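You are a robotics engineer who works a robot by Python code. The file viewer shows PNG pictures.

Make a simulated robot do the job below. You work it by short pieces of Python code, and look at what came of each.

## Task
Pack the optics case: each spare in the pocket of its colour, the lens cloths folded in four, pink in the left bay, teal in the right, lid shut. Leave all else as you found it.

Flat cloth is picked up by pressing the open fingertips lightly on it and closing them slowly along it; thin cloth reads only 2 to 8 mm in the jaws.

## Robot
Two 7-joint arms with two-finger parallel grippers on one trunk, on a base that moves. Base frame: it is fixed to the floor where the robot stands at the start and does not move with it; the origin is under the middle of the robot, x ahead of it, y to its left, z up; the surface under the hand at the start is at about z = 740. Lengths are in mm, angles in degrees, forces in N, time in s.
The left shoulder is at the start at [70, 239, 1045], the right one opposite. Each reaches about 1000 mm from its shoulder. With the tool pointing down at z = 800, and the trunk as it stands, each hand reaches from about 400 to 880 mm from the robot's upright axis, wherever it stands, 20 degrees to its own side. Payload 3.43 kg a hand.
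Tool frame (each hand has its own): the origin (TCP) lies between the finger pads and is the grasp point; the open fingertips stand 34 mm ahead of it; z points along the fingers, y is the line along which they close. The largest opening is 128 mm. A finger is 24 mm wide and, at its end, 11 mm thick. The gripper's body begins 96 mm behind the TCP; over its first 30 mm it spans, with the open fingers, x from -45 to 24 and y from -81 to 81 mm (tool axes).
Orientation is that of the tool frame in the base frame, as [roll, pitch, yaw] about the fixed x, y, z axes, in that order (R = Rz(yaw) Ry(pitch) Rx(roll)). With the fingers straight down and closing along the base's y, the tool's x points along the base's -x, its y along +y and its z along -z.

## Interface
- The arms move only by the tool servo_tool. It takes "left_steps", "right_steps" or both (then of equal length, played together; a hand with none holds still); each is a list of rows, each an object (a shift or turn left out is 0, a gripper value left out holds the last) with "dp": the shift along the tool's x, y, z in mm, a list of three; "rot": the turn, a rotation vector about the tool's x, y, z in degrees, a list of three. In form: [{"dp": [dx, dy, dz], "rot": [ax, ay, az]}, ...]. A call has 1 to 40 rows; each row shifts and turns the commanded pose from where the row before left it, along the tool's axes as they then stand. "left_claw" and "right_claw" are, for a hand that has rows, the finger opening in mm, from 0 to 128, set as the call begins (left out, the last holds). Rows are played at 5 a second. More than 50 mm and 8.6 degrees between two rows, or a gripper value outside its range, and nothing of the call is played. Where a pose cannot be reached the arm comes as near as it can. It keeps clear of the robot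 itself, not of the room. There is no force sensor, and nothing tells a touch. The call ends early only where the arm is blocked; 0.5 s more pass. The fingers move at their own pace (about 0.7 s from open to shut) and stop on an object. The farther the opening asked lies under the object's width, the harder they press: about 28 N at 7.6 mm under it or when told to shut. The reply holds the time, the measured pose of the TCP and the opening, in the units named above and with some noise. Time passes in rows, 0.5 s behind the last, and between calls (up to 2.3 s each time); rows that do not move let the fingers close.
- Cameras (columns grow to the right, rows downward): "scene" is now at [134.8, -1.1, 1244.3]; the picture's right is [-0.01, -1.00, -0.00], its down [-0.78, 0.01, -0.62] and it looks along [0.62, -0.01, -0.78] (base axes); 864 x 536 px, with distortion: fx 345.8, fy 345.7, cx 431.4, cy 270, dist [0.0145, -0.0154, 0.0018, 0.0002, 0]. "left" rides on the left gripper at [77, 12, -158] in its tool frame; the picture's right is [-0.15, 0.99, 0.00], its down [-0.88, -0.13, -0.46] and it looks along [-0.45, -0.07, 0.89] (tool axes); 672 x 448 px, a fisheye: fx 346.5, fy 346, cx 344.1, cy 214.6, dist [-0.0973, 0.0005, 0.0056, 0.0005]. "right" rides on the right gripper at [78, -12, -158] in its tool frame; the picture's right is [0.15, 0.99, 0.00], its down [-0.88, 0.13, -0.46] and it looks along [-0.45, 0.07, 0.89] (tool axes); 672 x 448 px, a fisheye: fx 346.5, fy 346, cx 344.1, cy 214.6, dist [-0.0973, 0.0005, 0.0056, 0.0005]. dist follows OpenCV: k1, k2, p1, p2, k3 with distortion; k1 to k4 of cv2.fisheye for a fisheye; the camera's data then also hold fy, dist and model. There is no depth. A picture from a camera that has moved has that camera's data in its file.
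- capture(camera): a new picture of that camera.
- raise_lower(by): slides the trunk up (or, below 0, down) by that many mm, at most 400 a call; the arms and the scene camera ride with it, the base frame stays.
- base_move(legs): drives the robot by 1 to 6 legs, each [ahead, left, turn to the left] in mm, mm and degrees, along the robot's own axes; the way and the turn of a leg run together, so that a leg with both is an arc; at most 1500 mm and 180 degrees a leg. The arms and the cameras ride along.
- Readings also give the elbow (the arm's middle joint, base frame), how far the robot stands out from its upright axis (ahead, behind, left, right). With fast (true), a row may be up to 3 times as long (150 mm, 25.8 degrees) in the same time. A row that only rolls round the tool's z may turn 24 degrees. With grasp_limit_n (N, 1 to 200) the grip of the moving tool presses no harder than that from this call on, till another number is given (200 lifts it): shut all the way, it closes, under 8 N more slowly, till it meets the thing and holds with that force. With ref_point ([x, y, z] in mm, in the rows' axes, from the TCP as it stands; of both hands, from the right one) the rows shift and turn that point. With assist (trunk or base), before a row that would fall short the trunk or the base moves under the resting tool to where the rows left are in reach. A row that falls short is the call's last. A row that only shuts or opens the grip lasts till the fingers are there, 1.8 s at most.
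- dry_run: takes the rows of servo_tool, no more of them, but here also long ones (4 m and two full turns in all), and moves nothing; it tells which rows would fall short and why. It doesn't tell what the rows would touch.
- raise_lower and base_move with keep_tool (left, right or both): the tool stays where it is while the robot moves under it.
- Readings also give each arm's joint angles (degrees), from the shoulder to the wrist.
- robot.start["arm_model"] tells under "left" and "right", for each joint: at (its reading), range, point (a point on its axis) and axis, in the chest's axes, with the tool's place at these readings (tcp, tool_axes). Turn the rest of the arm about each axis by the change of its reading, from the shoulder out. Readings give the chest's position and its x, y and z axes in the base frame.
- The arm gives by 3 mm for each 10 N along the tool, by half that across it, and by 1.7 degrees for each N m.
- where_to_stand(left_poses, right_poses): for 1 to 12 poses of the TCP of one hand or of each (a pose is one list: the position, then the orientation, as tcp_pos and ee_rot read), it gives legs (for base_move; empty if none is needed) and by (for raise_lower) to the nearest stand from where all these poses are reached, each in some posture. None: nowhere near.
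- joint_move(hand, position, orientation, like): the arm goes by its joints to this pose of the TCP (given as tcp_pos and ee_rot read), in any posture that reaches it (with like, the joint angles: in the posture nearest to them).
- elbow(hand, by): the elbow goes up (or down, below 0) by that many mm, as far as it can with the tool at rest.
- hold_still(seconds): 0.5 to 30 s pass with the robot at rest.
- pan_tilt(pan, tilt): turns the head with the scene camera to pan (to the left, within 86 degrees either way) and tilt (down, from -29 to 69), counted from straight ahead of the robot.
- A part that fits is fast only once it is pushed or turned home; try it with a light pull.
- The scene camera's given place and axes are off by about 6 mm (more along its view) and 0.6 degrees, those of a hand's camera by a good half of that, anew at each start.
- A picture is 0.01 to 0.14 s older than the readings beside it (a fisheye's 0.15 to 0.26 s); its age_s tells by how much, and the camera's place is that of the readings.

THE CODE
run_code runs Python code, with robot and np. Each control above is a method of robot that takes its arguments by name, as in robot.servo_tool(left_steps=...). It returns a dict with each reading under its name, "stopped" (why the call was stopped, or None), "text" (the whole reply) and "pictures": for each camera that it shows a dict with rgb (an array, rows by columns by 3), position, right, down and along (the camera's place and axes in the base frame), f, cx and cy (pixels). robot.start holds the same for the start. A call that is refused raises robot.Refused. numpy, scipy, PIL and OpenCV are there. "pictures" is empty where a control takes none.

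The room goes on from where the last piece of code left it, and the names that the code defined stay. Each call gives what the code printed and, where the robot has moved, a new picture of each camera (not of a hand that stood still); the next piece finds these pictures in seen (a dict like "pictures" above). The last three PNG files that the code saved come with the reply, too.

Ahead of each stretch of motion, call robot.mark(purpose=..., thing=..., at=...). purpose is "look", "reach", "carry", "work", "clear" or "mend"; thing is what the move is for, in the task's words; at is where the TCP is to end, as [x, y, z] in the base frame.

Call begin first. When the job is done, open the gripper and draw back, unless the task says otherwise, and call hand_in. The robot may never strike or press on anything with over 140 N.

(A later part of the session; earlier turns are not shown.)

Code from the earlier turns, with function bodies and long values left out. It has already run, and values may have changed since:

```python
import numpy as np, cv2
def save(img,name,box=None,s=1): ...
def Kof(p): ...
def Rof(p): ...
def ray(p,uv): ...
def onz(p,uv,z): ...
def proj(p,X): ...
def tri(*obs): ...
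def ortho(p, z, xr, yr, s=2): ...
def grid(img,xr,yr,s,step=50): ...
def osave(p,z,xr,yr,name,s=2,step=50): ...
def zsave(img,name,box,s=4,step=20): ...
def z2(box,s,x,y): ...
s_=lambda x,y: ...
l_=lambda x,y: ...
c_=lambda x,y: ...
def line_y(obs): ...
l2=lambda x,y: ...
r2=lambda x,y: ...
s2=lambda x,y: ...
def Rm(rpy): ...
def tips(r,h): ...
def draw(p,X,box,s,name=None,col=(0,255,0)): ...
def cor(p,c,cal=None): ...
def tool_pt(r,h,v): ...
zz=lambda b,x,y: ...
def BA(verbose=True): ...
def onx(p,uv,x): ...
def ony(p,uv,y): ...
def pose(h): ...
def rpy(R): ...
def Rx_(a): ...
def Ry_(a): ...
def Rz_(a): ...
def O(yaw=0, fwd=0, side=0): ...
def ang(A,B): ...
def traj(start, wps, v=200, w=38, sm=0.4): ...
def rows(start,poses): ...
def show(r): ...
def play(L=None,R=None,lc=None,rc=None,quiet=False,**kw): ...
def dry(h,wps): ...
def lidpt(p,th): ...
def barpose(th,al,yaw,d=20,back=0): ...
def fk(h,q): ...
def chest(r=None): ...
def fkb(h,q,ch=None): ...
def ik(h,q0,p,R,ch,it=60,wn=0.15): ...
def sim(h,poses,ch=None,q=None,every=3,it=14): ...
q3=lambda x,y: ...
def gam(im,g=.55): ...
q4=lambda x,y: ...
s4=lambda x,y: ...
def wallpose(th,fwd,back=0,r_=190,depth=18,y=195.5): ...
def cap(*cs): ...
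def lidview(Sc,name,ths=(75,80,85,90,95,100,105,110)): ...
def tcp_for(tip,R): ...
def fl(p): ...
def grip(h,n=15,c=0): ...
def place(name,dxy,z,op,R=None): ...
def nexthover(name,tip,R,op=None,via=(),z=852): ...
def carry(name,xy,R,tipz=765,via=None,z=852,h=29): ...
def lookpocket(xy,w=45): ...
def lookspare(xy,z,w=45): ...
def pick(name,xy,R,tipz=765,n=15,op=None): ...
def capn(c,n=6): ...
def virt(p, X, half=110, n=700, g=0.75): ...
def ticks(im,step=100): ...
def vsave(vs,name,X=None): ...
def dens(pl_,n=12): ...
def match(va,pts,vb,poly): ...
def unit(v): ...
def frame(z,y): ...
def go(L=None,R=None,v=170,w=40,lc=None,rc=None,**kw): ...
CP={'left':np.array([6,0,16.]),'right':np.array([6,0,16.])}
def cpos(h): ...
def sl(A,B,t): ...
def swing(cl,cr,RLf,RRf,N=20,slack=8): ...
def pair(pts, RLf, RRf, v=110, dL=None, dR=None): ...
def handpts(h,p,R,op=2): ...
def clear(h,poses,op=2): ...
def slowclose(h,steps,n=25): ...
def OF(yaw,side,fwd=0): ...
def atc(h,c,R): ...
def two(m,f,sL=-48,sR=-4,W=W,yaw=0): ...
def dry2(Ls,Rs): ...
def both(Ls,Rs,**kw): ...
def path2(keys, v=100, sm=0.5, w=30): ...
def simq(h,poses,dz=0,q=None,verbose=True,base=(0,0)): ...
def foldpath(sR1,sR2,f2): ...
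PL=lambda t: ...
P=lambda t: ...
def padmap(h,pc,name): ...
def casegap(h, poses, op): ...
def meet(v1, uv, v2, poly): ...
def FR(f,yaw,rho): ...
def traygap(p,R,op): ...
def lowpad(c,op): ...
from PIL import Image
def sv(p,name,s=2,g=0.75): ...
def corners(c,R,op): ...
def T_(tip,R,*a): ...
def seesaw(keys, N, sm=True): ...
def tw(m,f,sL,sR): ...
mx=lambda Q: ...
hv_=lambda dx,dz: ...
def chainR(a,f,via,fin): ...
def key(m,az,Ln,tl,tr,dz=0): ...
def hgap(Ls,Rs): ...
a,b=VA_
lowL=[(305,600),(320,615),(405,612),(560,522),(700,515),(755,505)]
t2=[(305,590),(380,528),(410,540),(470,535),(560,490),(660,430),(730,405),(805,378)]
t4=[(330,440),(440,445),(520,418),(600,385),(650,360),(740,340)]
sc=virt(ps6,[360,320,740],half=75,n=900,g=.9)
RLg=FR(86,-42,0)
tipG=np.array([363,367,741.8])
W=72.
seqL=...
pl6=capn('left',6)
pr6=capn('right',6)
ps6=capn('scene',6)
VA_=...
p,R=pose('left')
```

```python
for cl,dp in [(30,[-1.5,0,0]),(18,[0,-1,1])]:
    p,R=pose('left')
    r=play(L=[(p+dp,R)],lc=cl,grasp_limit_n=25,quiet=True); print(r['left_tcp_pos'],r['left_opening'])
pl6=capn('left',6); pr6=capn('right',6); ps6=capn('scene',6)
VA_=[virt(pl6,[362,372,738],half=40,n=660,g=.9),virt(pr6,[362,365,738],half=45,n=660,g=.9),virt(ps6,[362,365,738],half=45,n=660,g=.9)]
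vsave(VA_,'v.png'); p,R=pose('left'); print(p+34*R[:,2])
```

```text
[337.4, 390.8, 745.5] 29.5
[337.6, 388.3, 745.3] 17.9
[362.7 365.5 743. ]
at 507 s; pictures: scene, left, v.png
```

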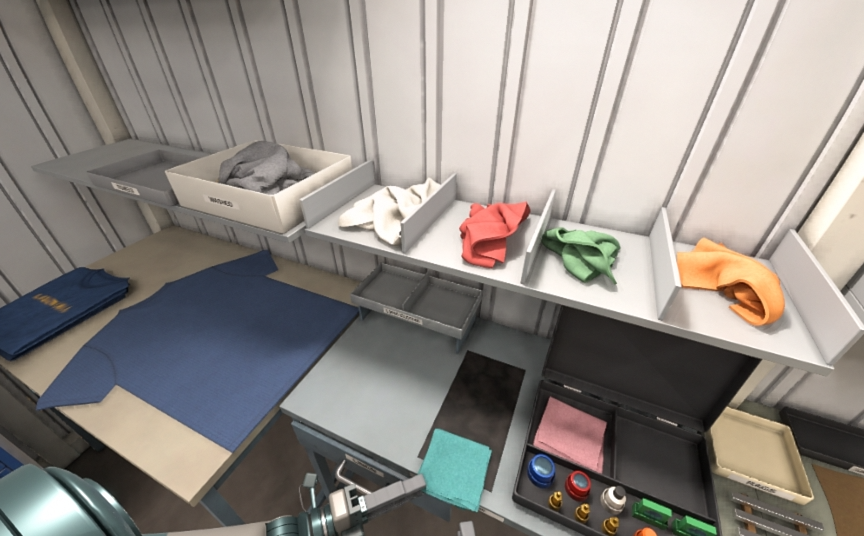

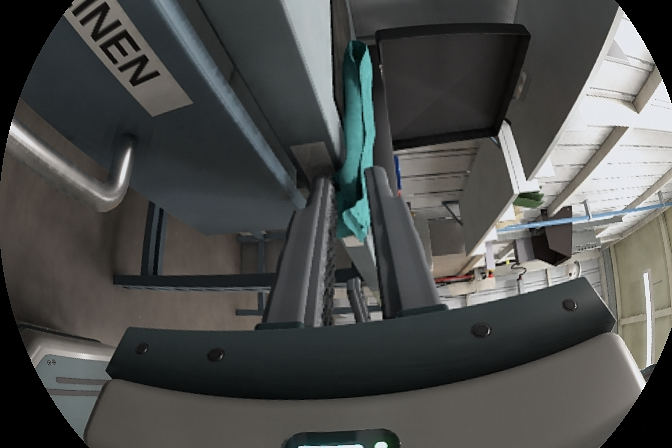

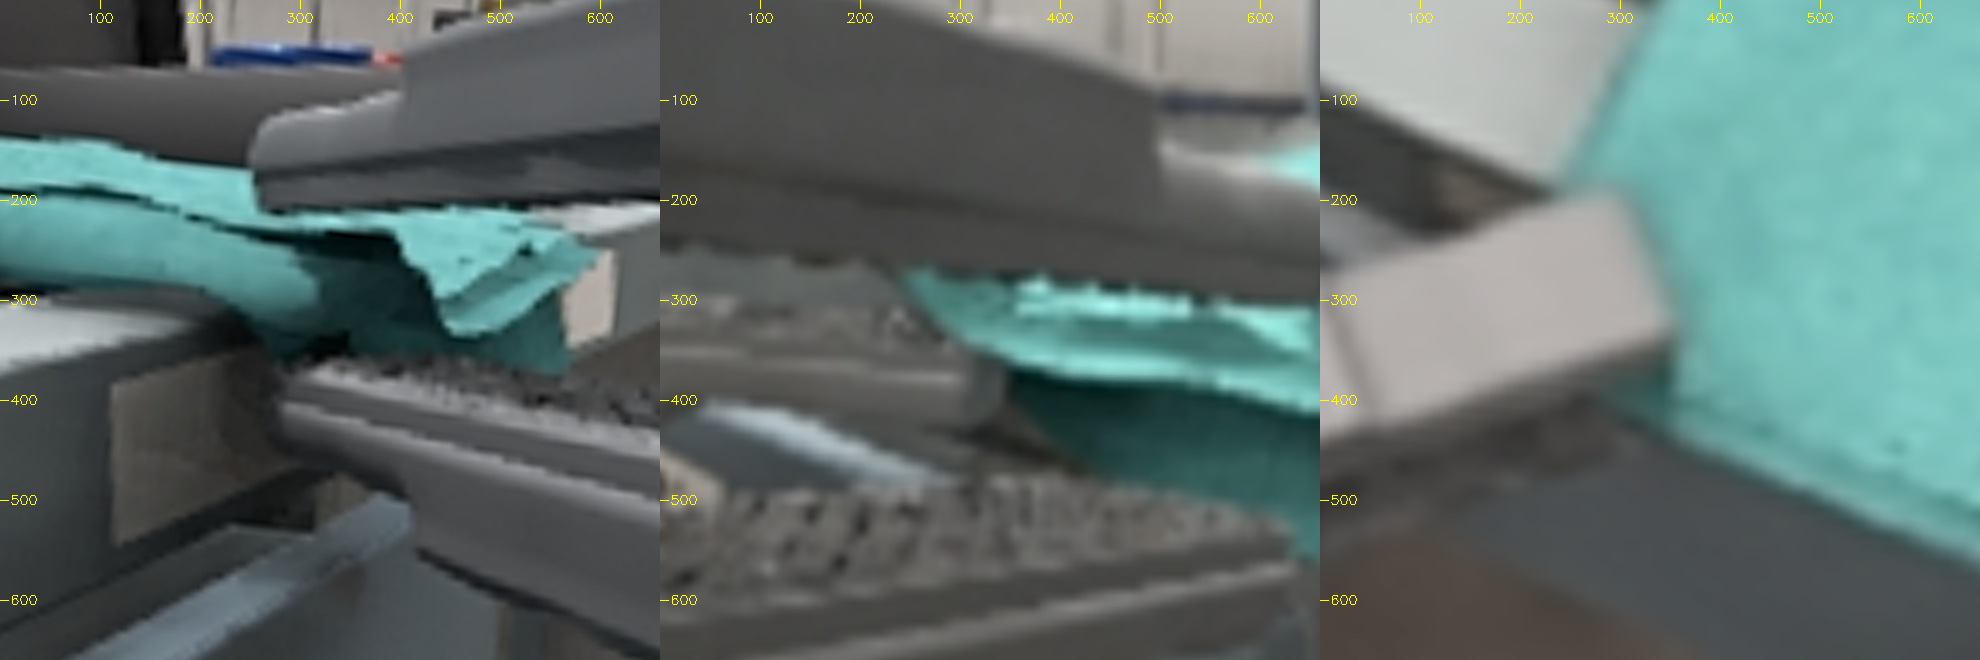

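```python
pl6=capn('left',12); pr6=capn('right',12)
VA_=[virt(pl6,[362,376,739],half=22,n=900,g=.55),virt(pr6,[362,368,738],half=25,n=900,g=.55)]
p,R=pose('left'); tp_=np.array([p+R@np.array([x,-9,z]) for x in(-12,12) for z in(34,24,14)])
vsave(VA_,'v.png',tp_); print(tp_.round(1))
```

```text
[[354.1 357.  734.1]
 [346.7 363.7 734.8]
 [339.4 370.4 735.4]
 [370.3 374.7 733.9]
 [362.9 381.4 734.6]
 [355.5 388.1 735.3]]
at 507 s; pictures: v.png
```

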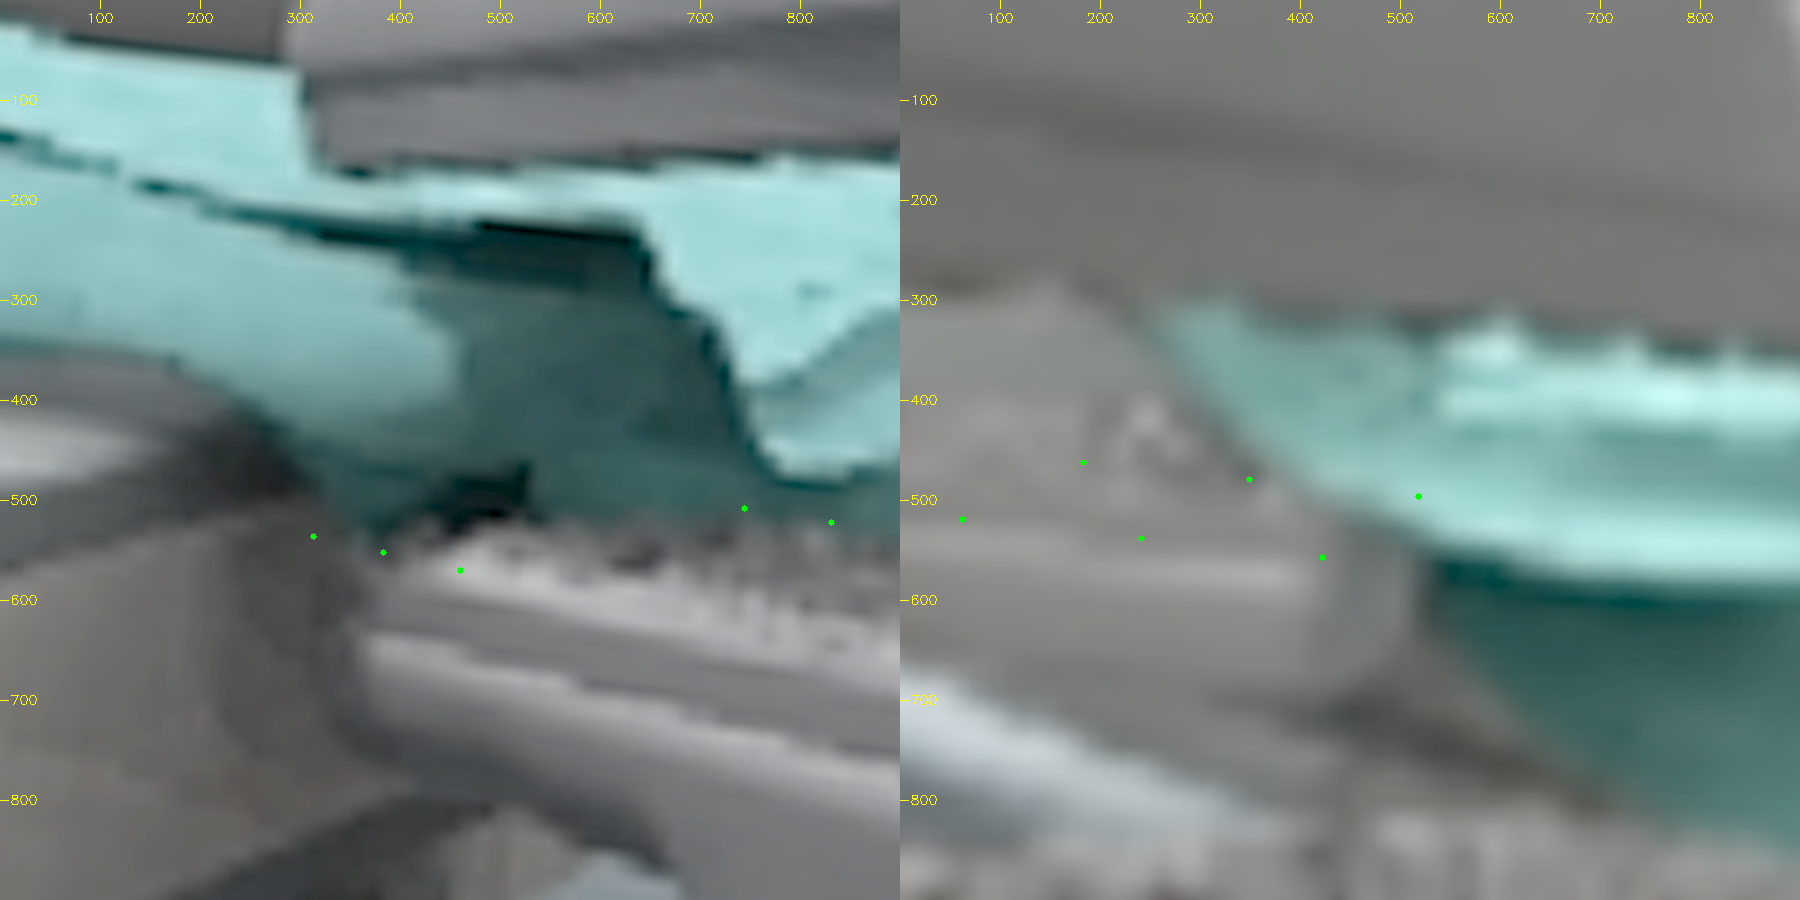

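```python
for cl,dp in [(10,[2,0,2]),(0,[0,0,0])]:
    p,R=pose('left')
    r=play(L=[(p+dp,R)]*(1 if cl else 2),lc=cl,grasp_limit_n=25,quiet=True); print(r['left_tcp_pos'],r['left_opening'])
pl6=capn('left',6); pr6=capn('right',6); ps6=capn('scene',8)
VA_=[virt(pl6,[362,372,742],half=40,n=660,g=.8),virt(pr6,[362,340,738],half=55,n=660,g=.9),virt(ps6,[362,365,738],half=45,n=660,g=.9)]
vsave(VA_,'v.png'); p,R=pose('left'); print(p+34*R[:,2])
```

```text
[339.1, 388.8, 746.8] 9.4
[339.4, 389.1, 747.2] 2.8
[364.5 366.3 744.8]
at 508 s; pictures: scene, left, v.png
```

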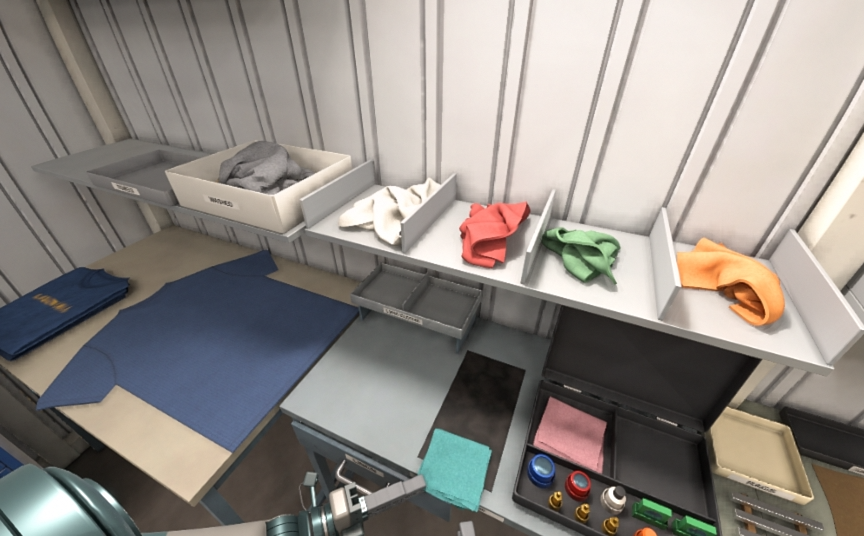

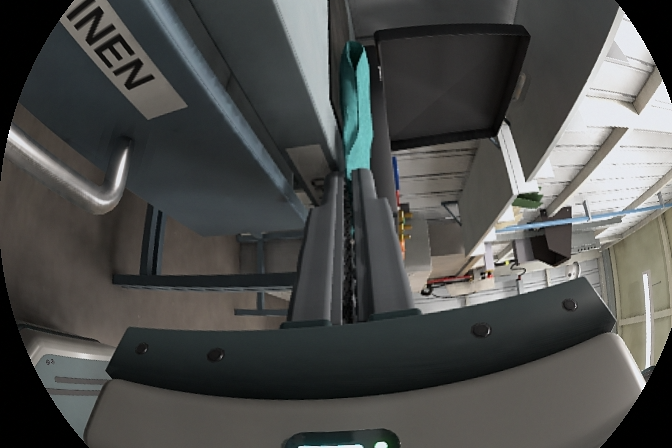

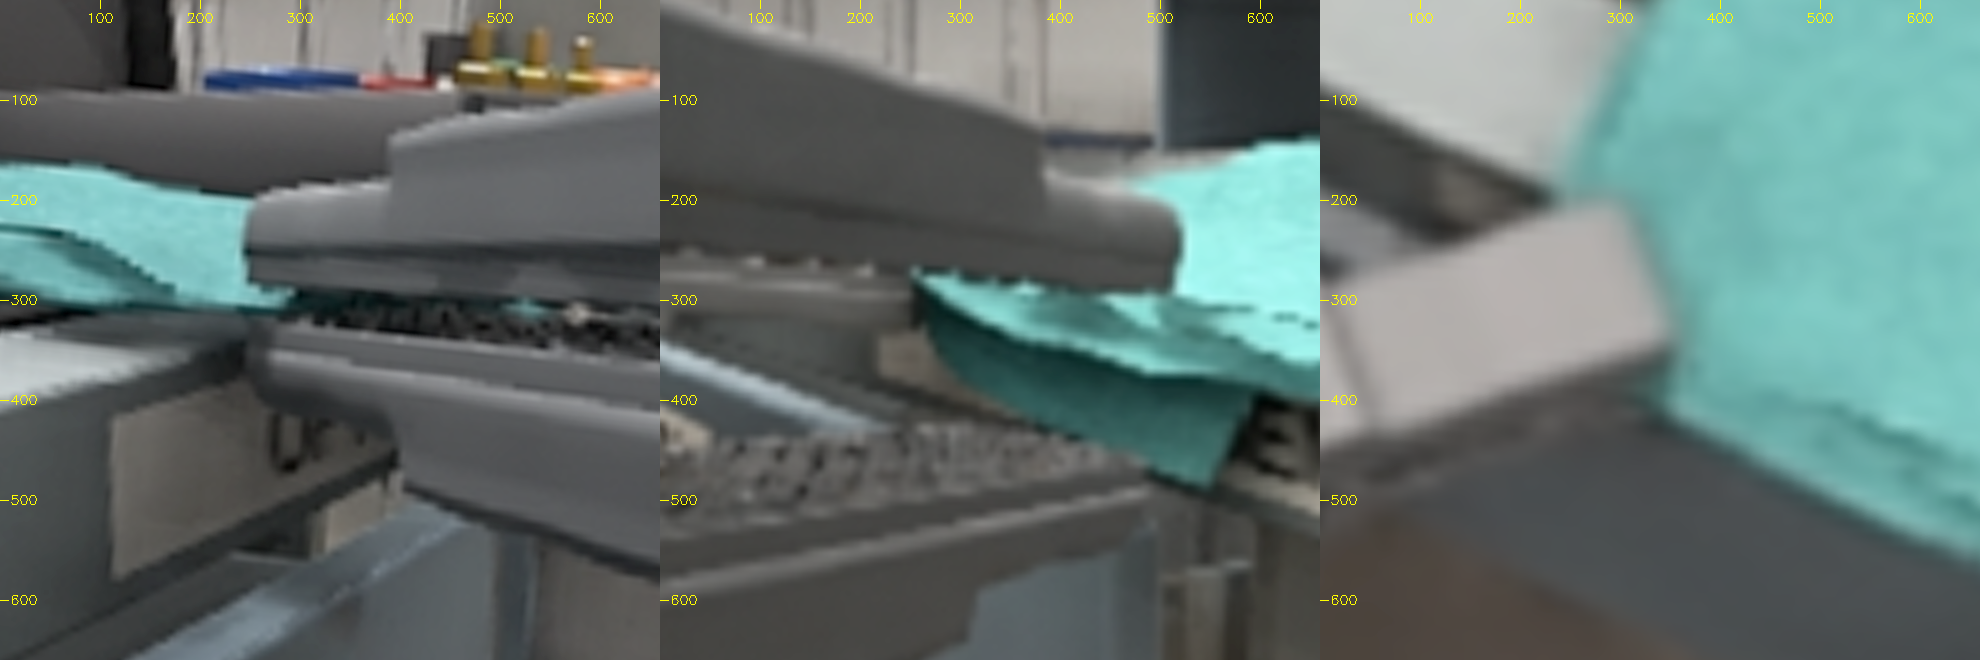

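```python
pL,RL=pose('left'); RR2=OF(90,25,80)
robot.mark(purpose="reach",thing="teal lens cloth",at=[335,315,753])
r=go(L=[(pL+[-2,1,7],RL,20),(pL+[-9,6,17],RL,20)],R=[T_([326,300,746],RR2,60),T_([331,318,747],RR2,50)],rc=44)
pl6=capn('left',6); pr6=capn('right',8); ps6=capn('scene',8)
VA_=[virt(pr6,[358,325,745],half=55,n=900,g=.8),virt(ps6,[362,320,745],half=75,n=900,g=.9)]
vsave(VA_,'v.png'); p,R=pose('left'); print(p+34*R[:,2],pr6['position'])
```

```text
left [328.7, 394.5, 765.1] [94.0, 0.5, 47.8] open 2.8 q [-16.6, 49.4, -43.3, 102.0, 31.6, 30.4, -96.1] elb [-35.2, 730.7, 994.3]
right [300.7, 304.4, 753.6] [-98.8, 4.4, -65.5] open 44.3 q [28.7, 7.9, -119.2, 95.8, -59.8, -87.9, 18.8] elb [214.6, -93.2, 903.6]
t 510.2 base [-45.5, 176.7, -0.1] chest [-45.9, 182.5, 1285.3] stopped None
[353.8 371.7 762.7] [191.4 166.3 784.9]
at 510 s; pictures: scene, right, left, v.png
```

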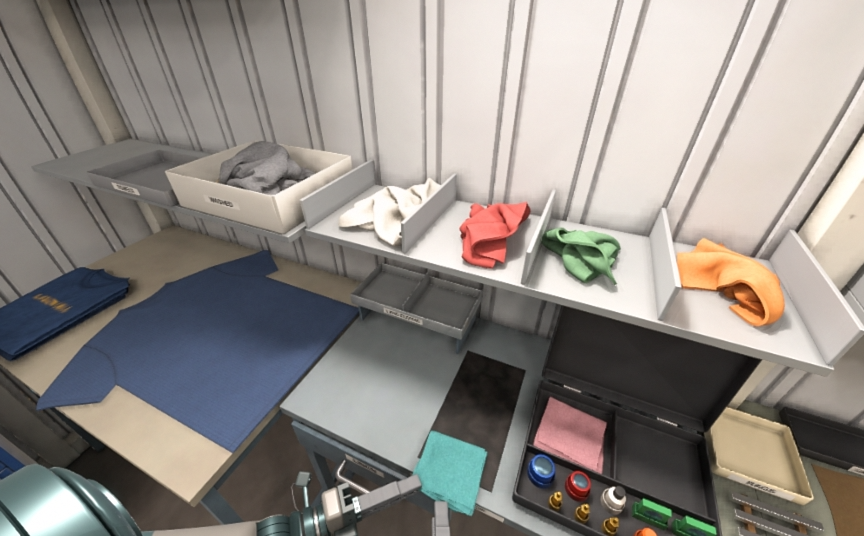

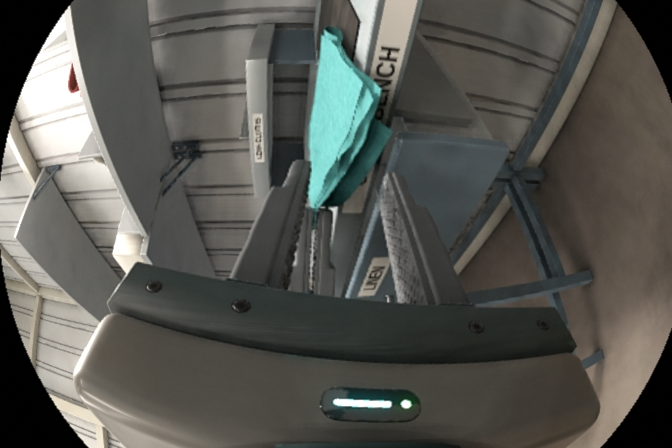

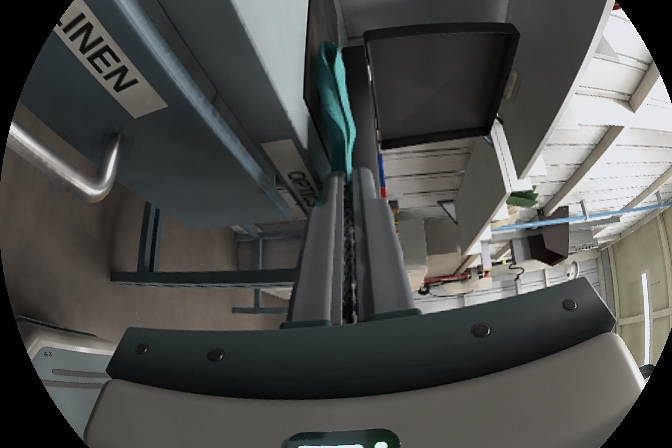

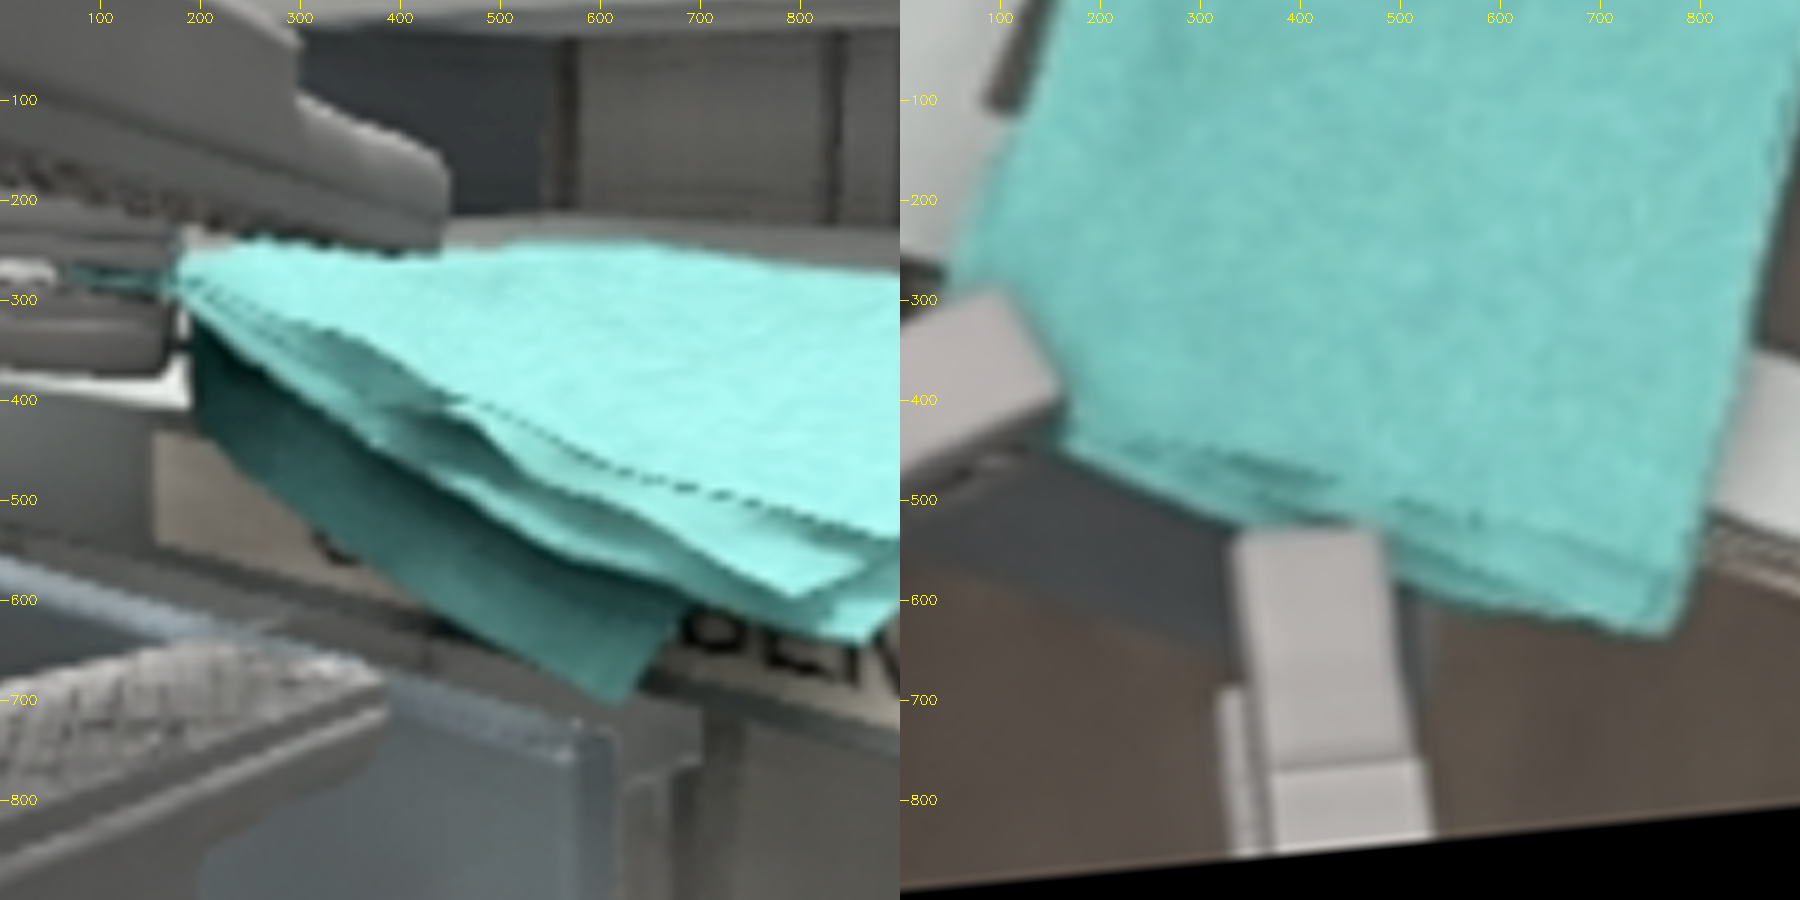

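```python
a,b=VA_
for uv in[(470,400),(600,465),(750,500),(880,535)]: print('L4',meet(a,uv,b,[(260,450),(420,490),(560,520),(700,560),(770,580)]))
r=go(R=[T_([345,332,746.5],RR2,45),T_([365,339,746],RR2,35)])
r=go(R=[T_([365.5,320,747],RR2,28),T_([366,300,747.5],RR2,28)],rc=22)
pr6=capn('right',8); ps6=capn('scene',8)
VA_=[virt(pr6,[358,305,745],half=50,n=900,g=.8),virt(ps6,[362,320,745],half=75,n=900,g=.9)]
vsave(VA_,'v.png'); p,R=pose('right'); print(p+34*R[:,2])
```

```text
L4 (array([351.3, 315.4, 752.9]), np.float64(1.4))
L4 (array([355.3, 299.3, 746.7]), np.float64(0.3))
L4 (array([356.3, 279.7, 745.3]), np.float64(1.0))
L4 (array([357.6, 264.7, 743.6]), np.float64(1.1))
left [328.8, 394.6, 764.9] [94.0, 0.5, 47.8] open 2.8 q [-16.6, 49.4, -43.3, 102.0, 31.5, 30.4, -96.1] elb [-35.2, 730.7, 994.3]
right [334.1, 324.7, 750.0] [-99.3, 4.4, -65.5] open 44.3 q [30.3, 6.1, -116.4, 92.5, -56.8, -84.0, 19.4] elb [232.1, -76.3, 908.3]
t 512.2 base [-45.5, 176.7, -0.1] chest [-45.7, 182.7, 1285.3] stopped None
left [328.8, 394.6, 764.9] [94.0, 0.5, 47.8] open 2.8 q [-16.6, 49.4, -43.3, 102.0, 31.5, 30.4, -96.1] elb [-35.2, 730.7, 994.3]
right [336.1, 285.9, 753.8] [-99.0, 4.3, -65.3] open 21.5 q [31.4, 10.9, -117.6, 97.0, -58.5, -84.7, 20.1] elb [230.8, -110.6, 916.9]
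t 514.6 base [-45.5, 176.7, -0.1] chest [-45.8, 182.4, 1285.1] stopped None
[366.4 300.3 748.5]
at 515 s; pictures: scene, right, v.png
```

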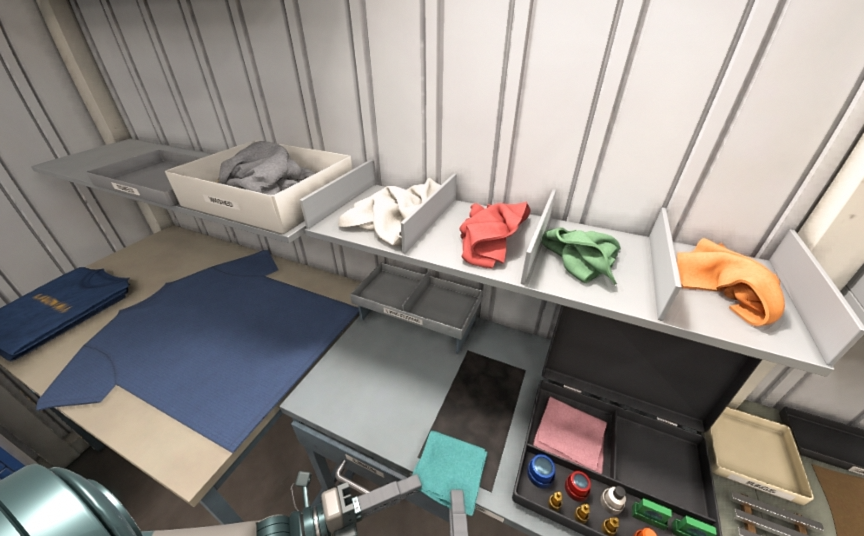

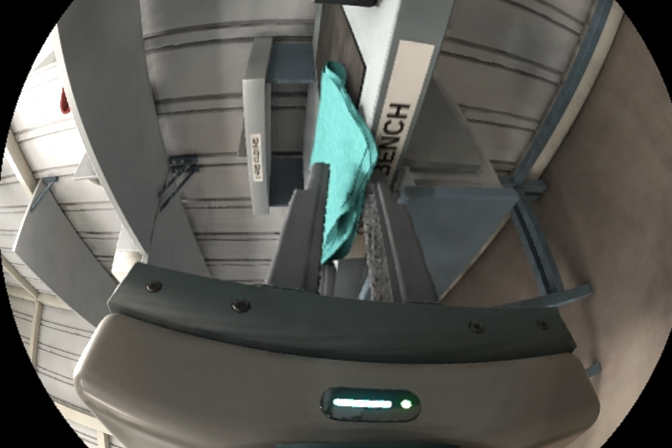

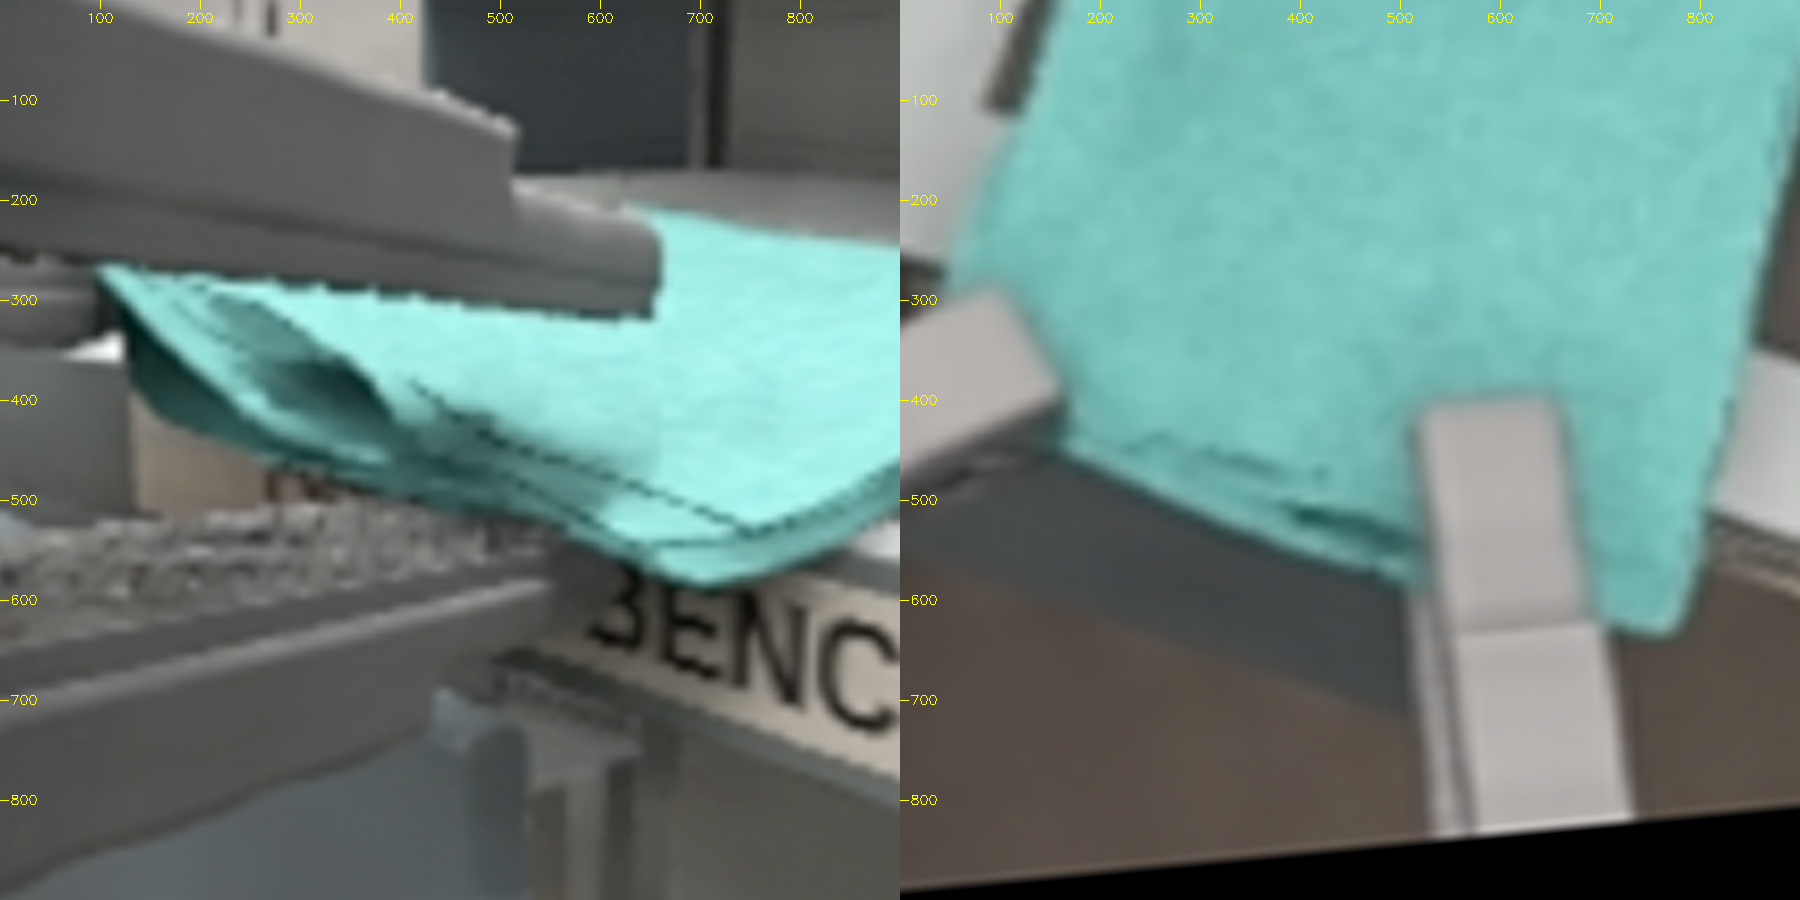

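```python
pr6=capn('right',14); pl6=capn('left',10)
p,R=pose('right'); sg=1 if R[2,1]<0 else -1
tp_=np.array([p+R@np.array([x,sg*10.7,z]) for x in(-12,12) for z in(34,24,14,4)])
v1=virt(pr6,[358,298,740],half=25,n=950,g=.6); v2=virt(pl6,[358,310,740],half=35,n=950,g=.6)
vsave([v1,v2],'v.png',tp_); print(tp_.round(1))
```

```text
[[359.6 311.2 738.9]
 [350.7 307.  740.4]
 [341.7 302.7 742. ]
 [332.8 298.5 743.5]
 [369.6 289.4 737.1]
 [360.7 285.2 738.6]
 [351.7 281.  740.2]
 [342.8 276.7 741.7]]
at 515 s; pictures: v.png
```

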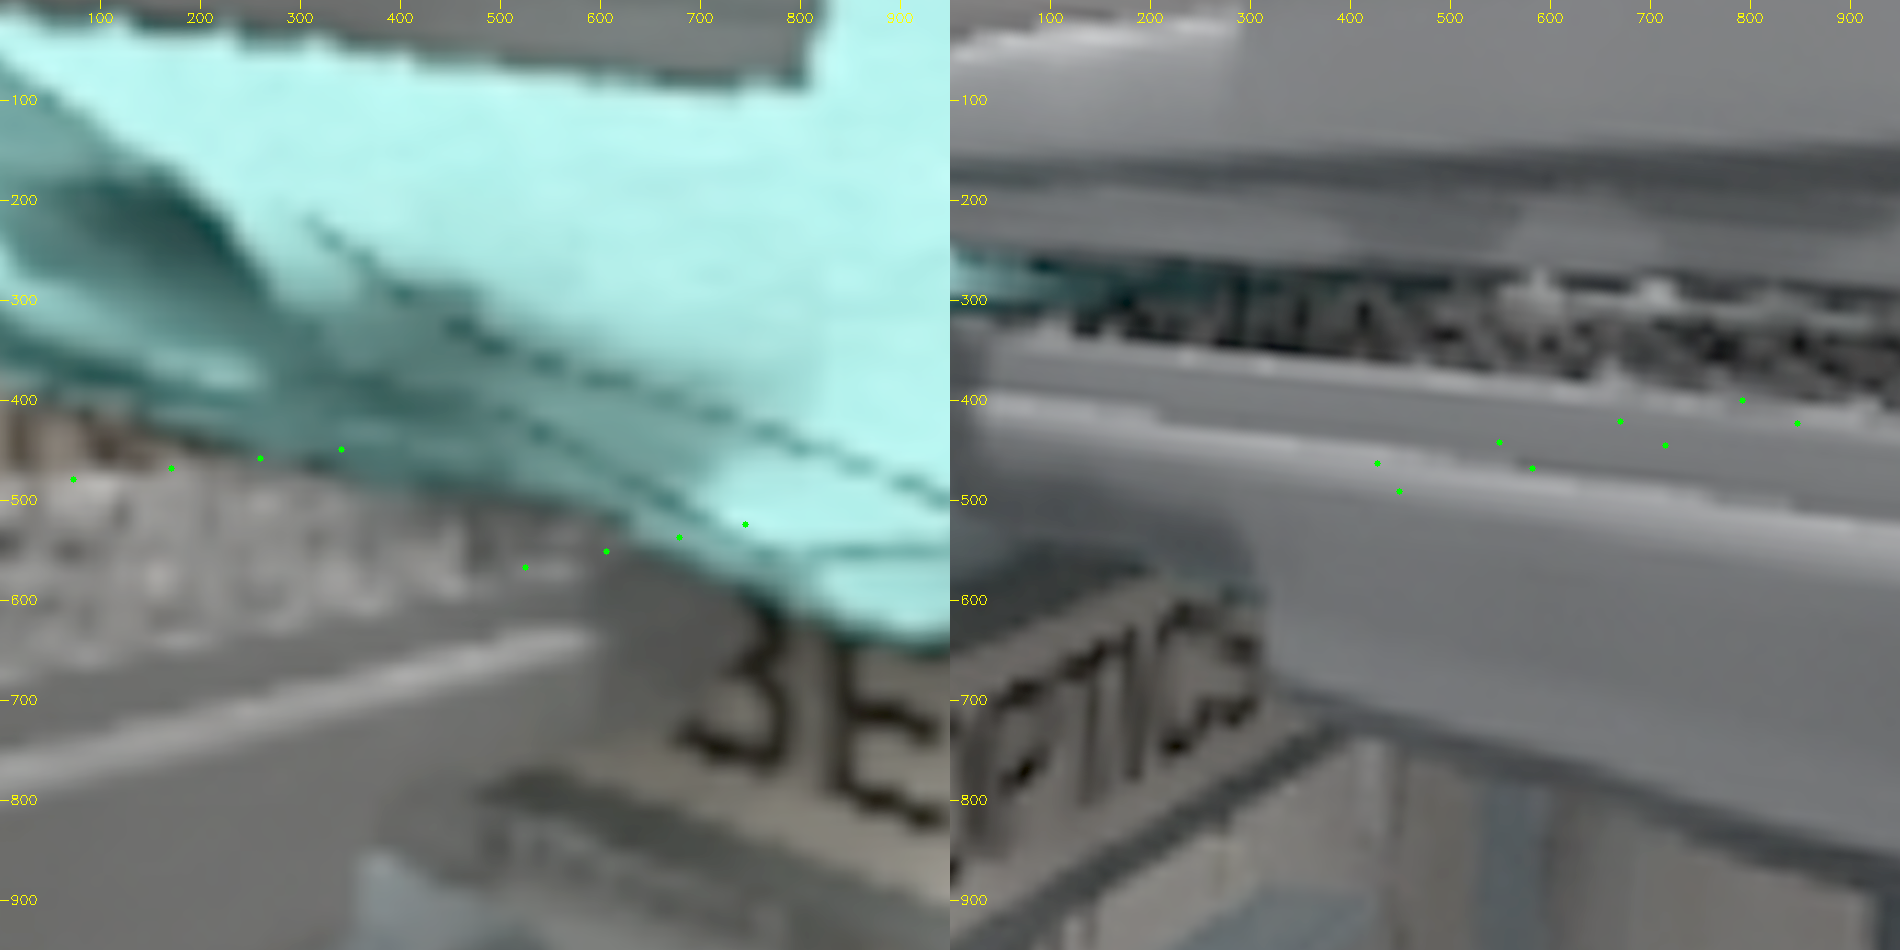

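```python
for cl,dp in [(10,[.5,0,-1]),(0,[0,0,0])]:
    p,R=pose('right')
    r=play(R=[(p+dp,R)]*(1 if cl else 2),rc=cl,grasp_limit_n=25,quiet=True); print(r['right_tcp_pos'],r['right_opening'])
pr6=capn('right',8); ps6=capn('scene',10)
vsave([virt(pr6,[358,305,745],half=50,n=800,g=.8)],'v.png')
xr,yr=(310,510),(230,430)
Image.fromarray(grid(gam(ortho(ps6,746,xr,yr,4),.9),xr,yr,4,step=20)).save('o.png')
print(cpos('left'),cpos('right'),np.linalg.norm(cpos('left')-cpos('right')))
xr,yr=(400,720),(-190,210)
Image.fromarray(grid(gam(ortho(ps6,746,xr,yr,2.5),.6),xr,yr,2.5,step=20)).save('o2.png')
```

```text
[337.4, 284.5, 752.2] 10.1
[337.3, 284.7, 752.6] 2.8
[353.9 371.8 762.5] [367.6 299.1 747.2] 75.56248042023775
at 517 s; pictures: scene, right, v.png, o.png, o2.png
```

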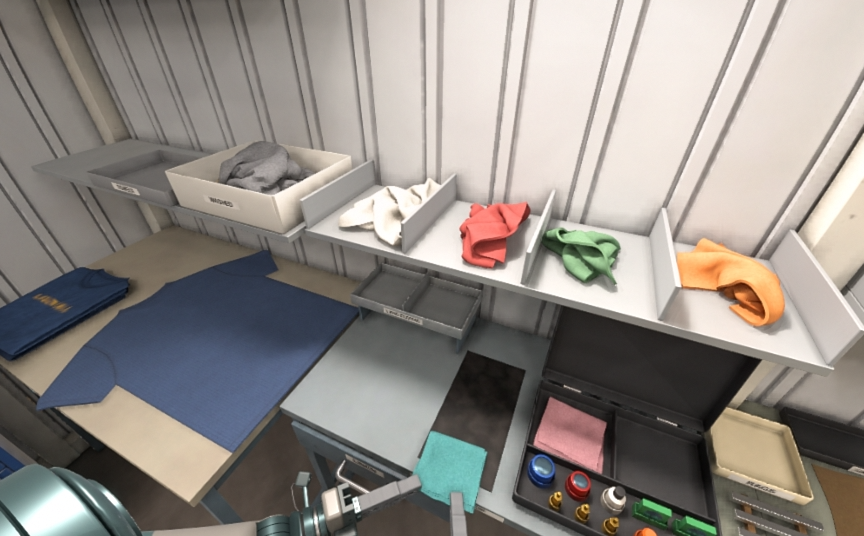

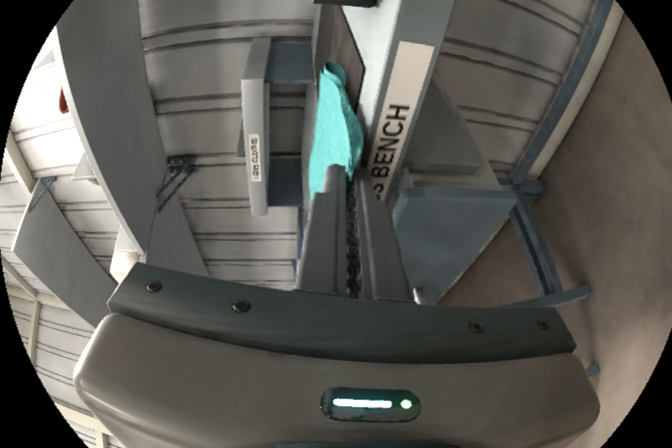

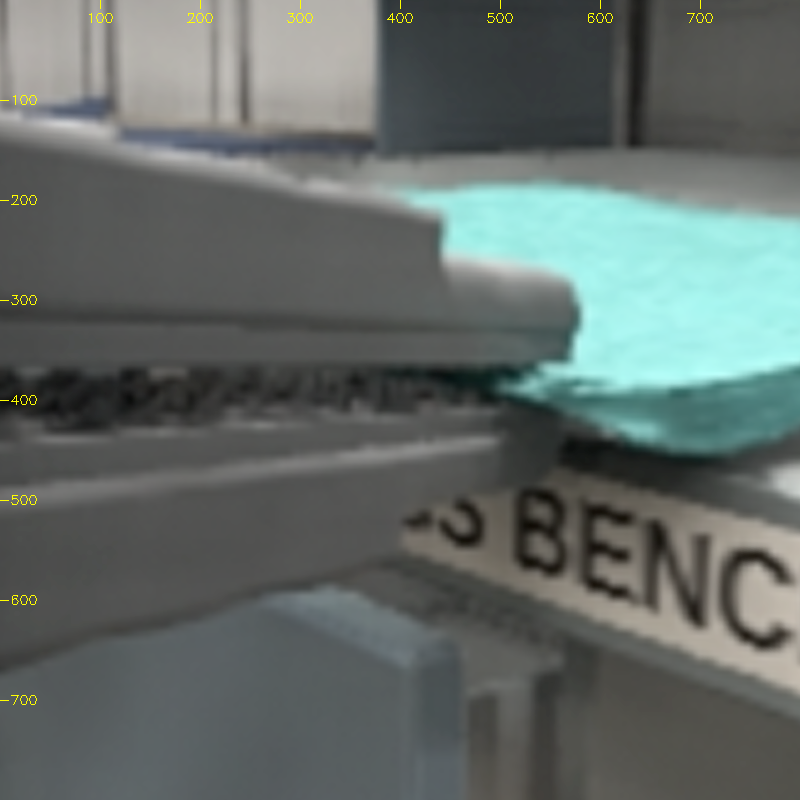

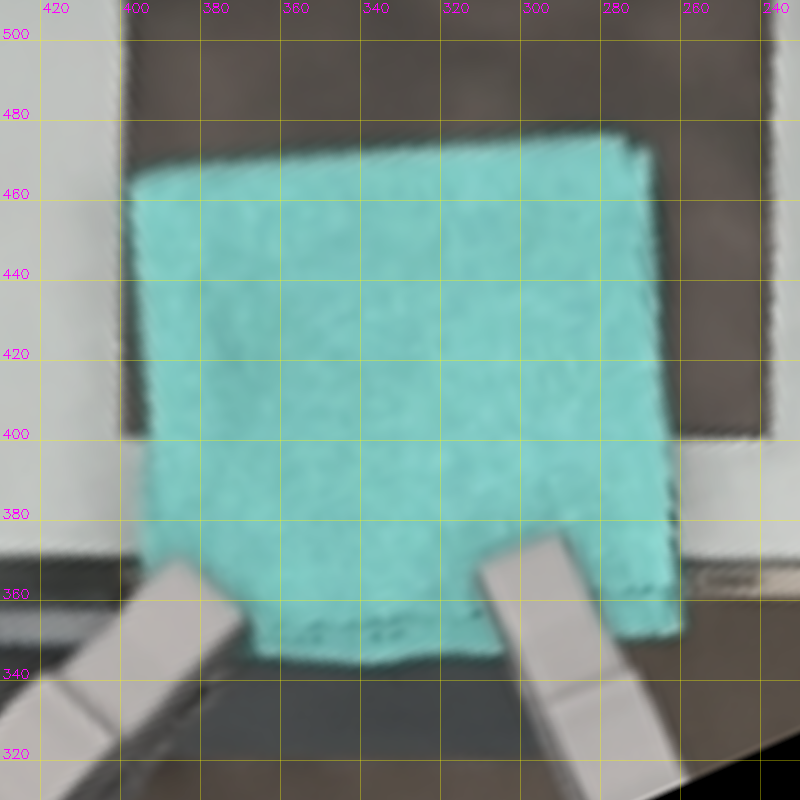

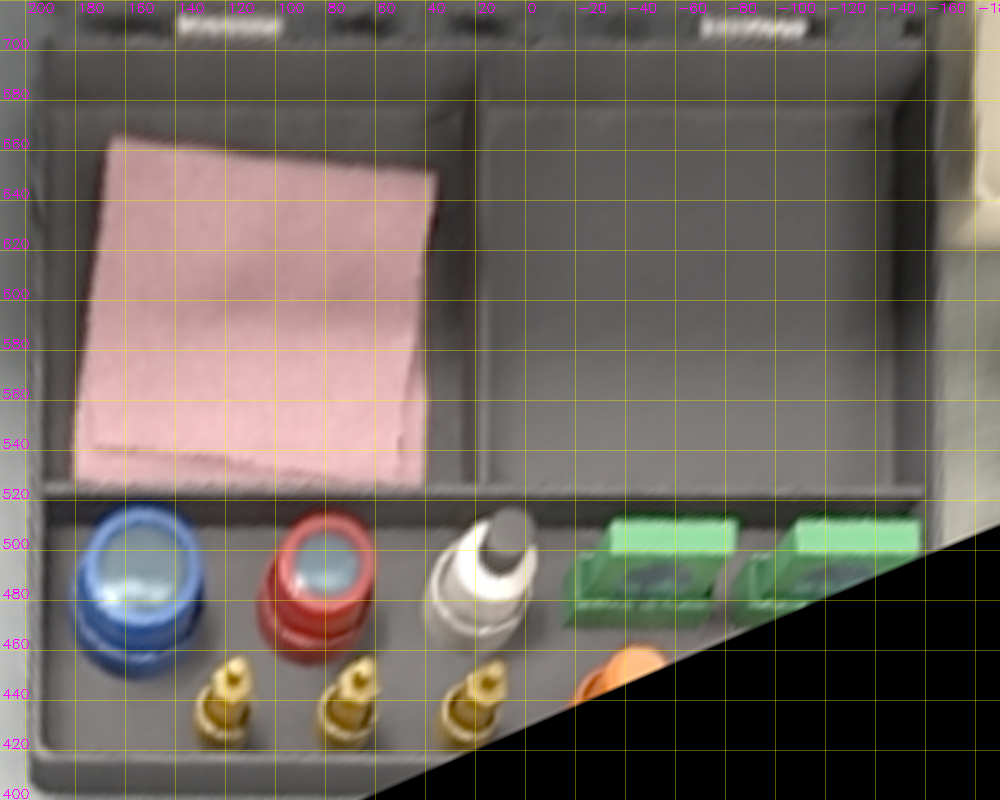

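```python
W=73.; yb=-61+6
hv2=lambda dx,dz:(dx,W/2,dz)
keys=[((372,334,790),76,-42,24,60,hv2(-4.5,4)),((400,332,840),64,-42,24,100,hv2(-3,3)),((445,318,895),52,-42,24,120,hv2(-1,3.5)),((510,255,940),44,-41,24,150,hv2(0,3.5)),((570,110,946),41,-40,24,150,hv2(0,3.5)),((612,-25,925),41,-40,24,120,hv2(0,3.5)),((632,yb,885),41,-40,24,70,hv2(0,3.5))]
Ls,Rs=path2(keys,v=120,sm=.6); print(len(Ls))
rest=[two((x,yb,z),f,-40,24,W) for x,z,f in[(638,842,41),(612,830,38),(583,806,33),(565,781,30),(560,772,29)]]
clear('left',Ls+[k[0] for k in rest]); clear('right',Rs+[k[1] for k in rest])
print(casegap('left',Ls[2:],2),casegap('right',Rs[2:],2),casegap('left',[k[0] for k in rest],16),casegap('right',[k[1] for k in rest],16),hgap(Ls,Rs))
t=robot.dry_run(left_steps=rows(pose('left'),Ls+[k[0] for k in rest]),right_steps=rows(pose('right'),Rs+[k[1] for k in rest]))['text']; print(t)
if 'every row' in t and 'short' not in t:
    robot.mark(purpose="carry",thing="teal lens cloth",at=fl(rest[-1][1][0]))
    r=play(L=Ls,R=Rs)
    for _ in range(3): pl6=capn('left',4); pr6=capn('right',4); ps6=capn('scene',4)
    V6=[virt(q,[640,-58,815],half=120,n=660,g=0.7) for q in(pl6,ps6,pr6)]
    vsave(V6,'v.png'); print(cpos('left'),cpos('right'))
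```

```text
31
left lowest {'tip': 753, 'step': 747, 'body': 707, 'cam': 766, 'wrist': 736} shelf gap 21
right lowest {'tip': 737, 'step': 735, 'body': 703, 'cam': 760, 'wrist': 744} shelf gap 26
(np.float64(33.1), [371.0, 380.0, 775.0]) (np.float64(11.0), [374.0, 287.0, 753.0]) (np.float64(5.5), [459.0, 85.0, 811.0]) (np.float64(5.6), [507.0, -105.0, 811.0]) 53.527272664354314
every row is in reach
left [615.6, 2.7, 907.1] [131.3, 28.6, 61.3] open 2.8 q [33.2, -0.3, -44.9, 90.5, 25.7, -58.5, -55.2] elb [277.0, 394.8, 940.5]
right [612.4, -103.5, 905.8] [-136.2, 17.8, -73.6] open 2.8 q [65.2, 60.9, -91.6, 107.1, 46.6, -28.1, -32.9] elb [236.5, -416.7, 1186.2]
t 523.8 base [-45.5, 176.7, -0.1] chest [-42.5, 178.7, 1284.7] stopped None
[632.8 -19.  887.4] [632.9 -89.7 882.4]
at 524 s; pictures: scene, right, left, v.png
```

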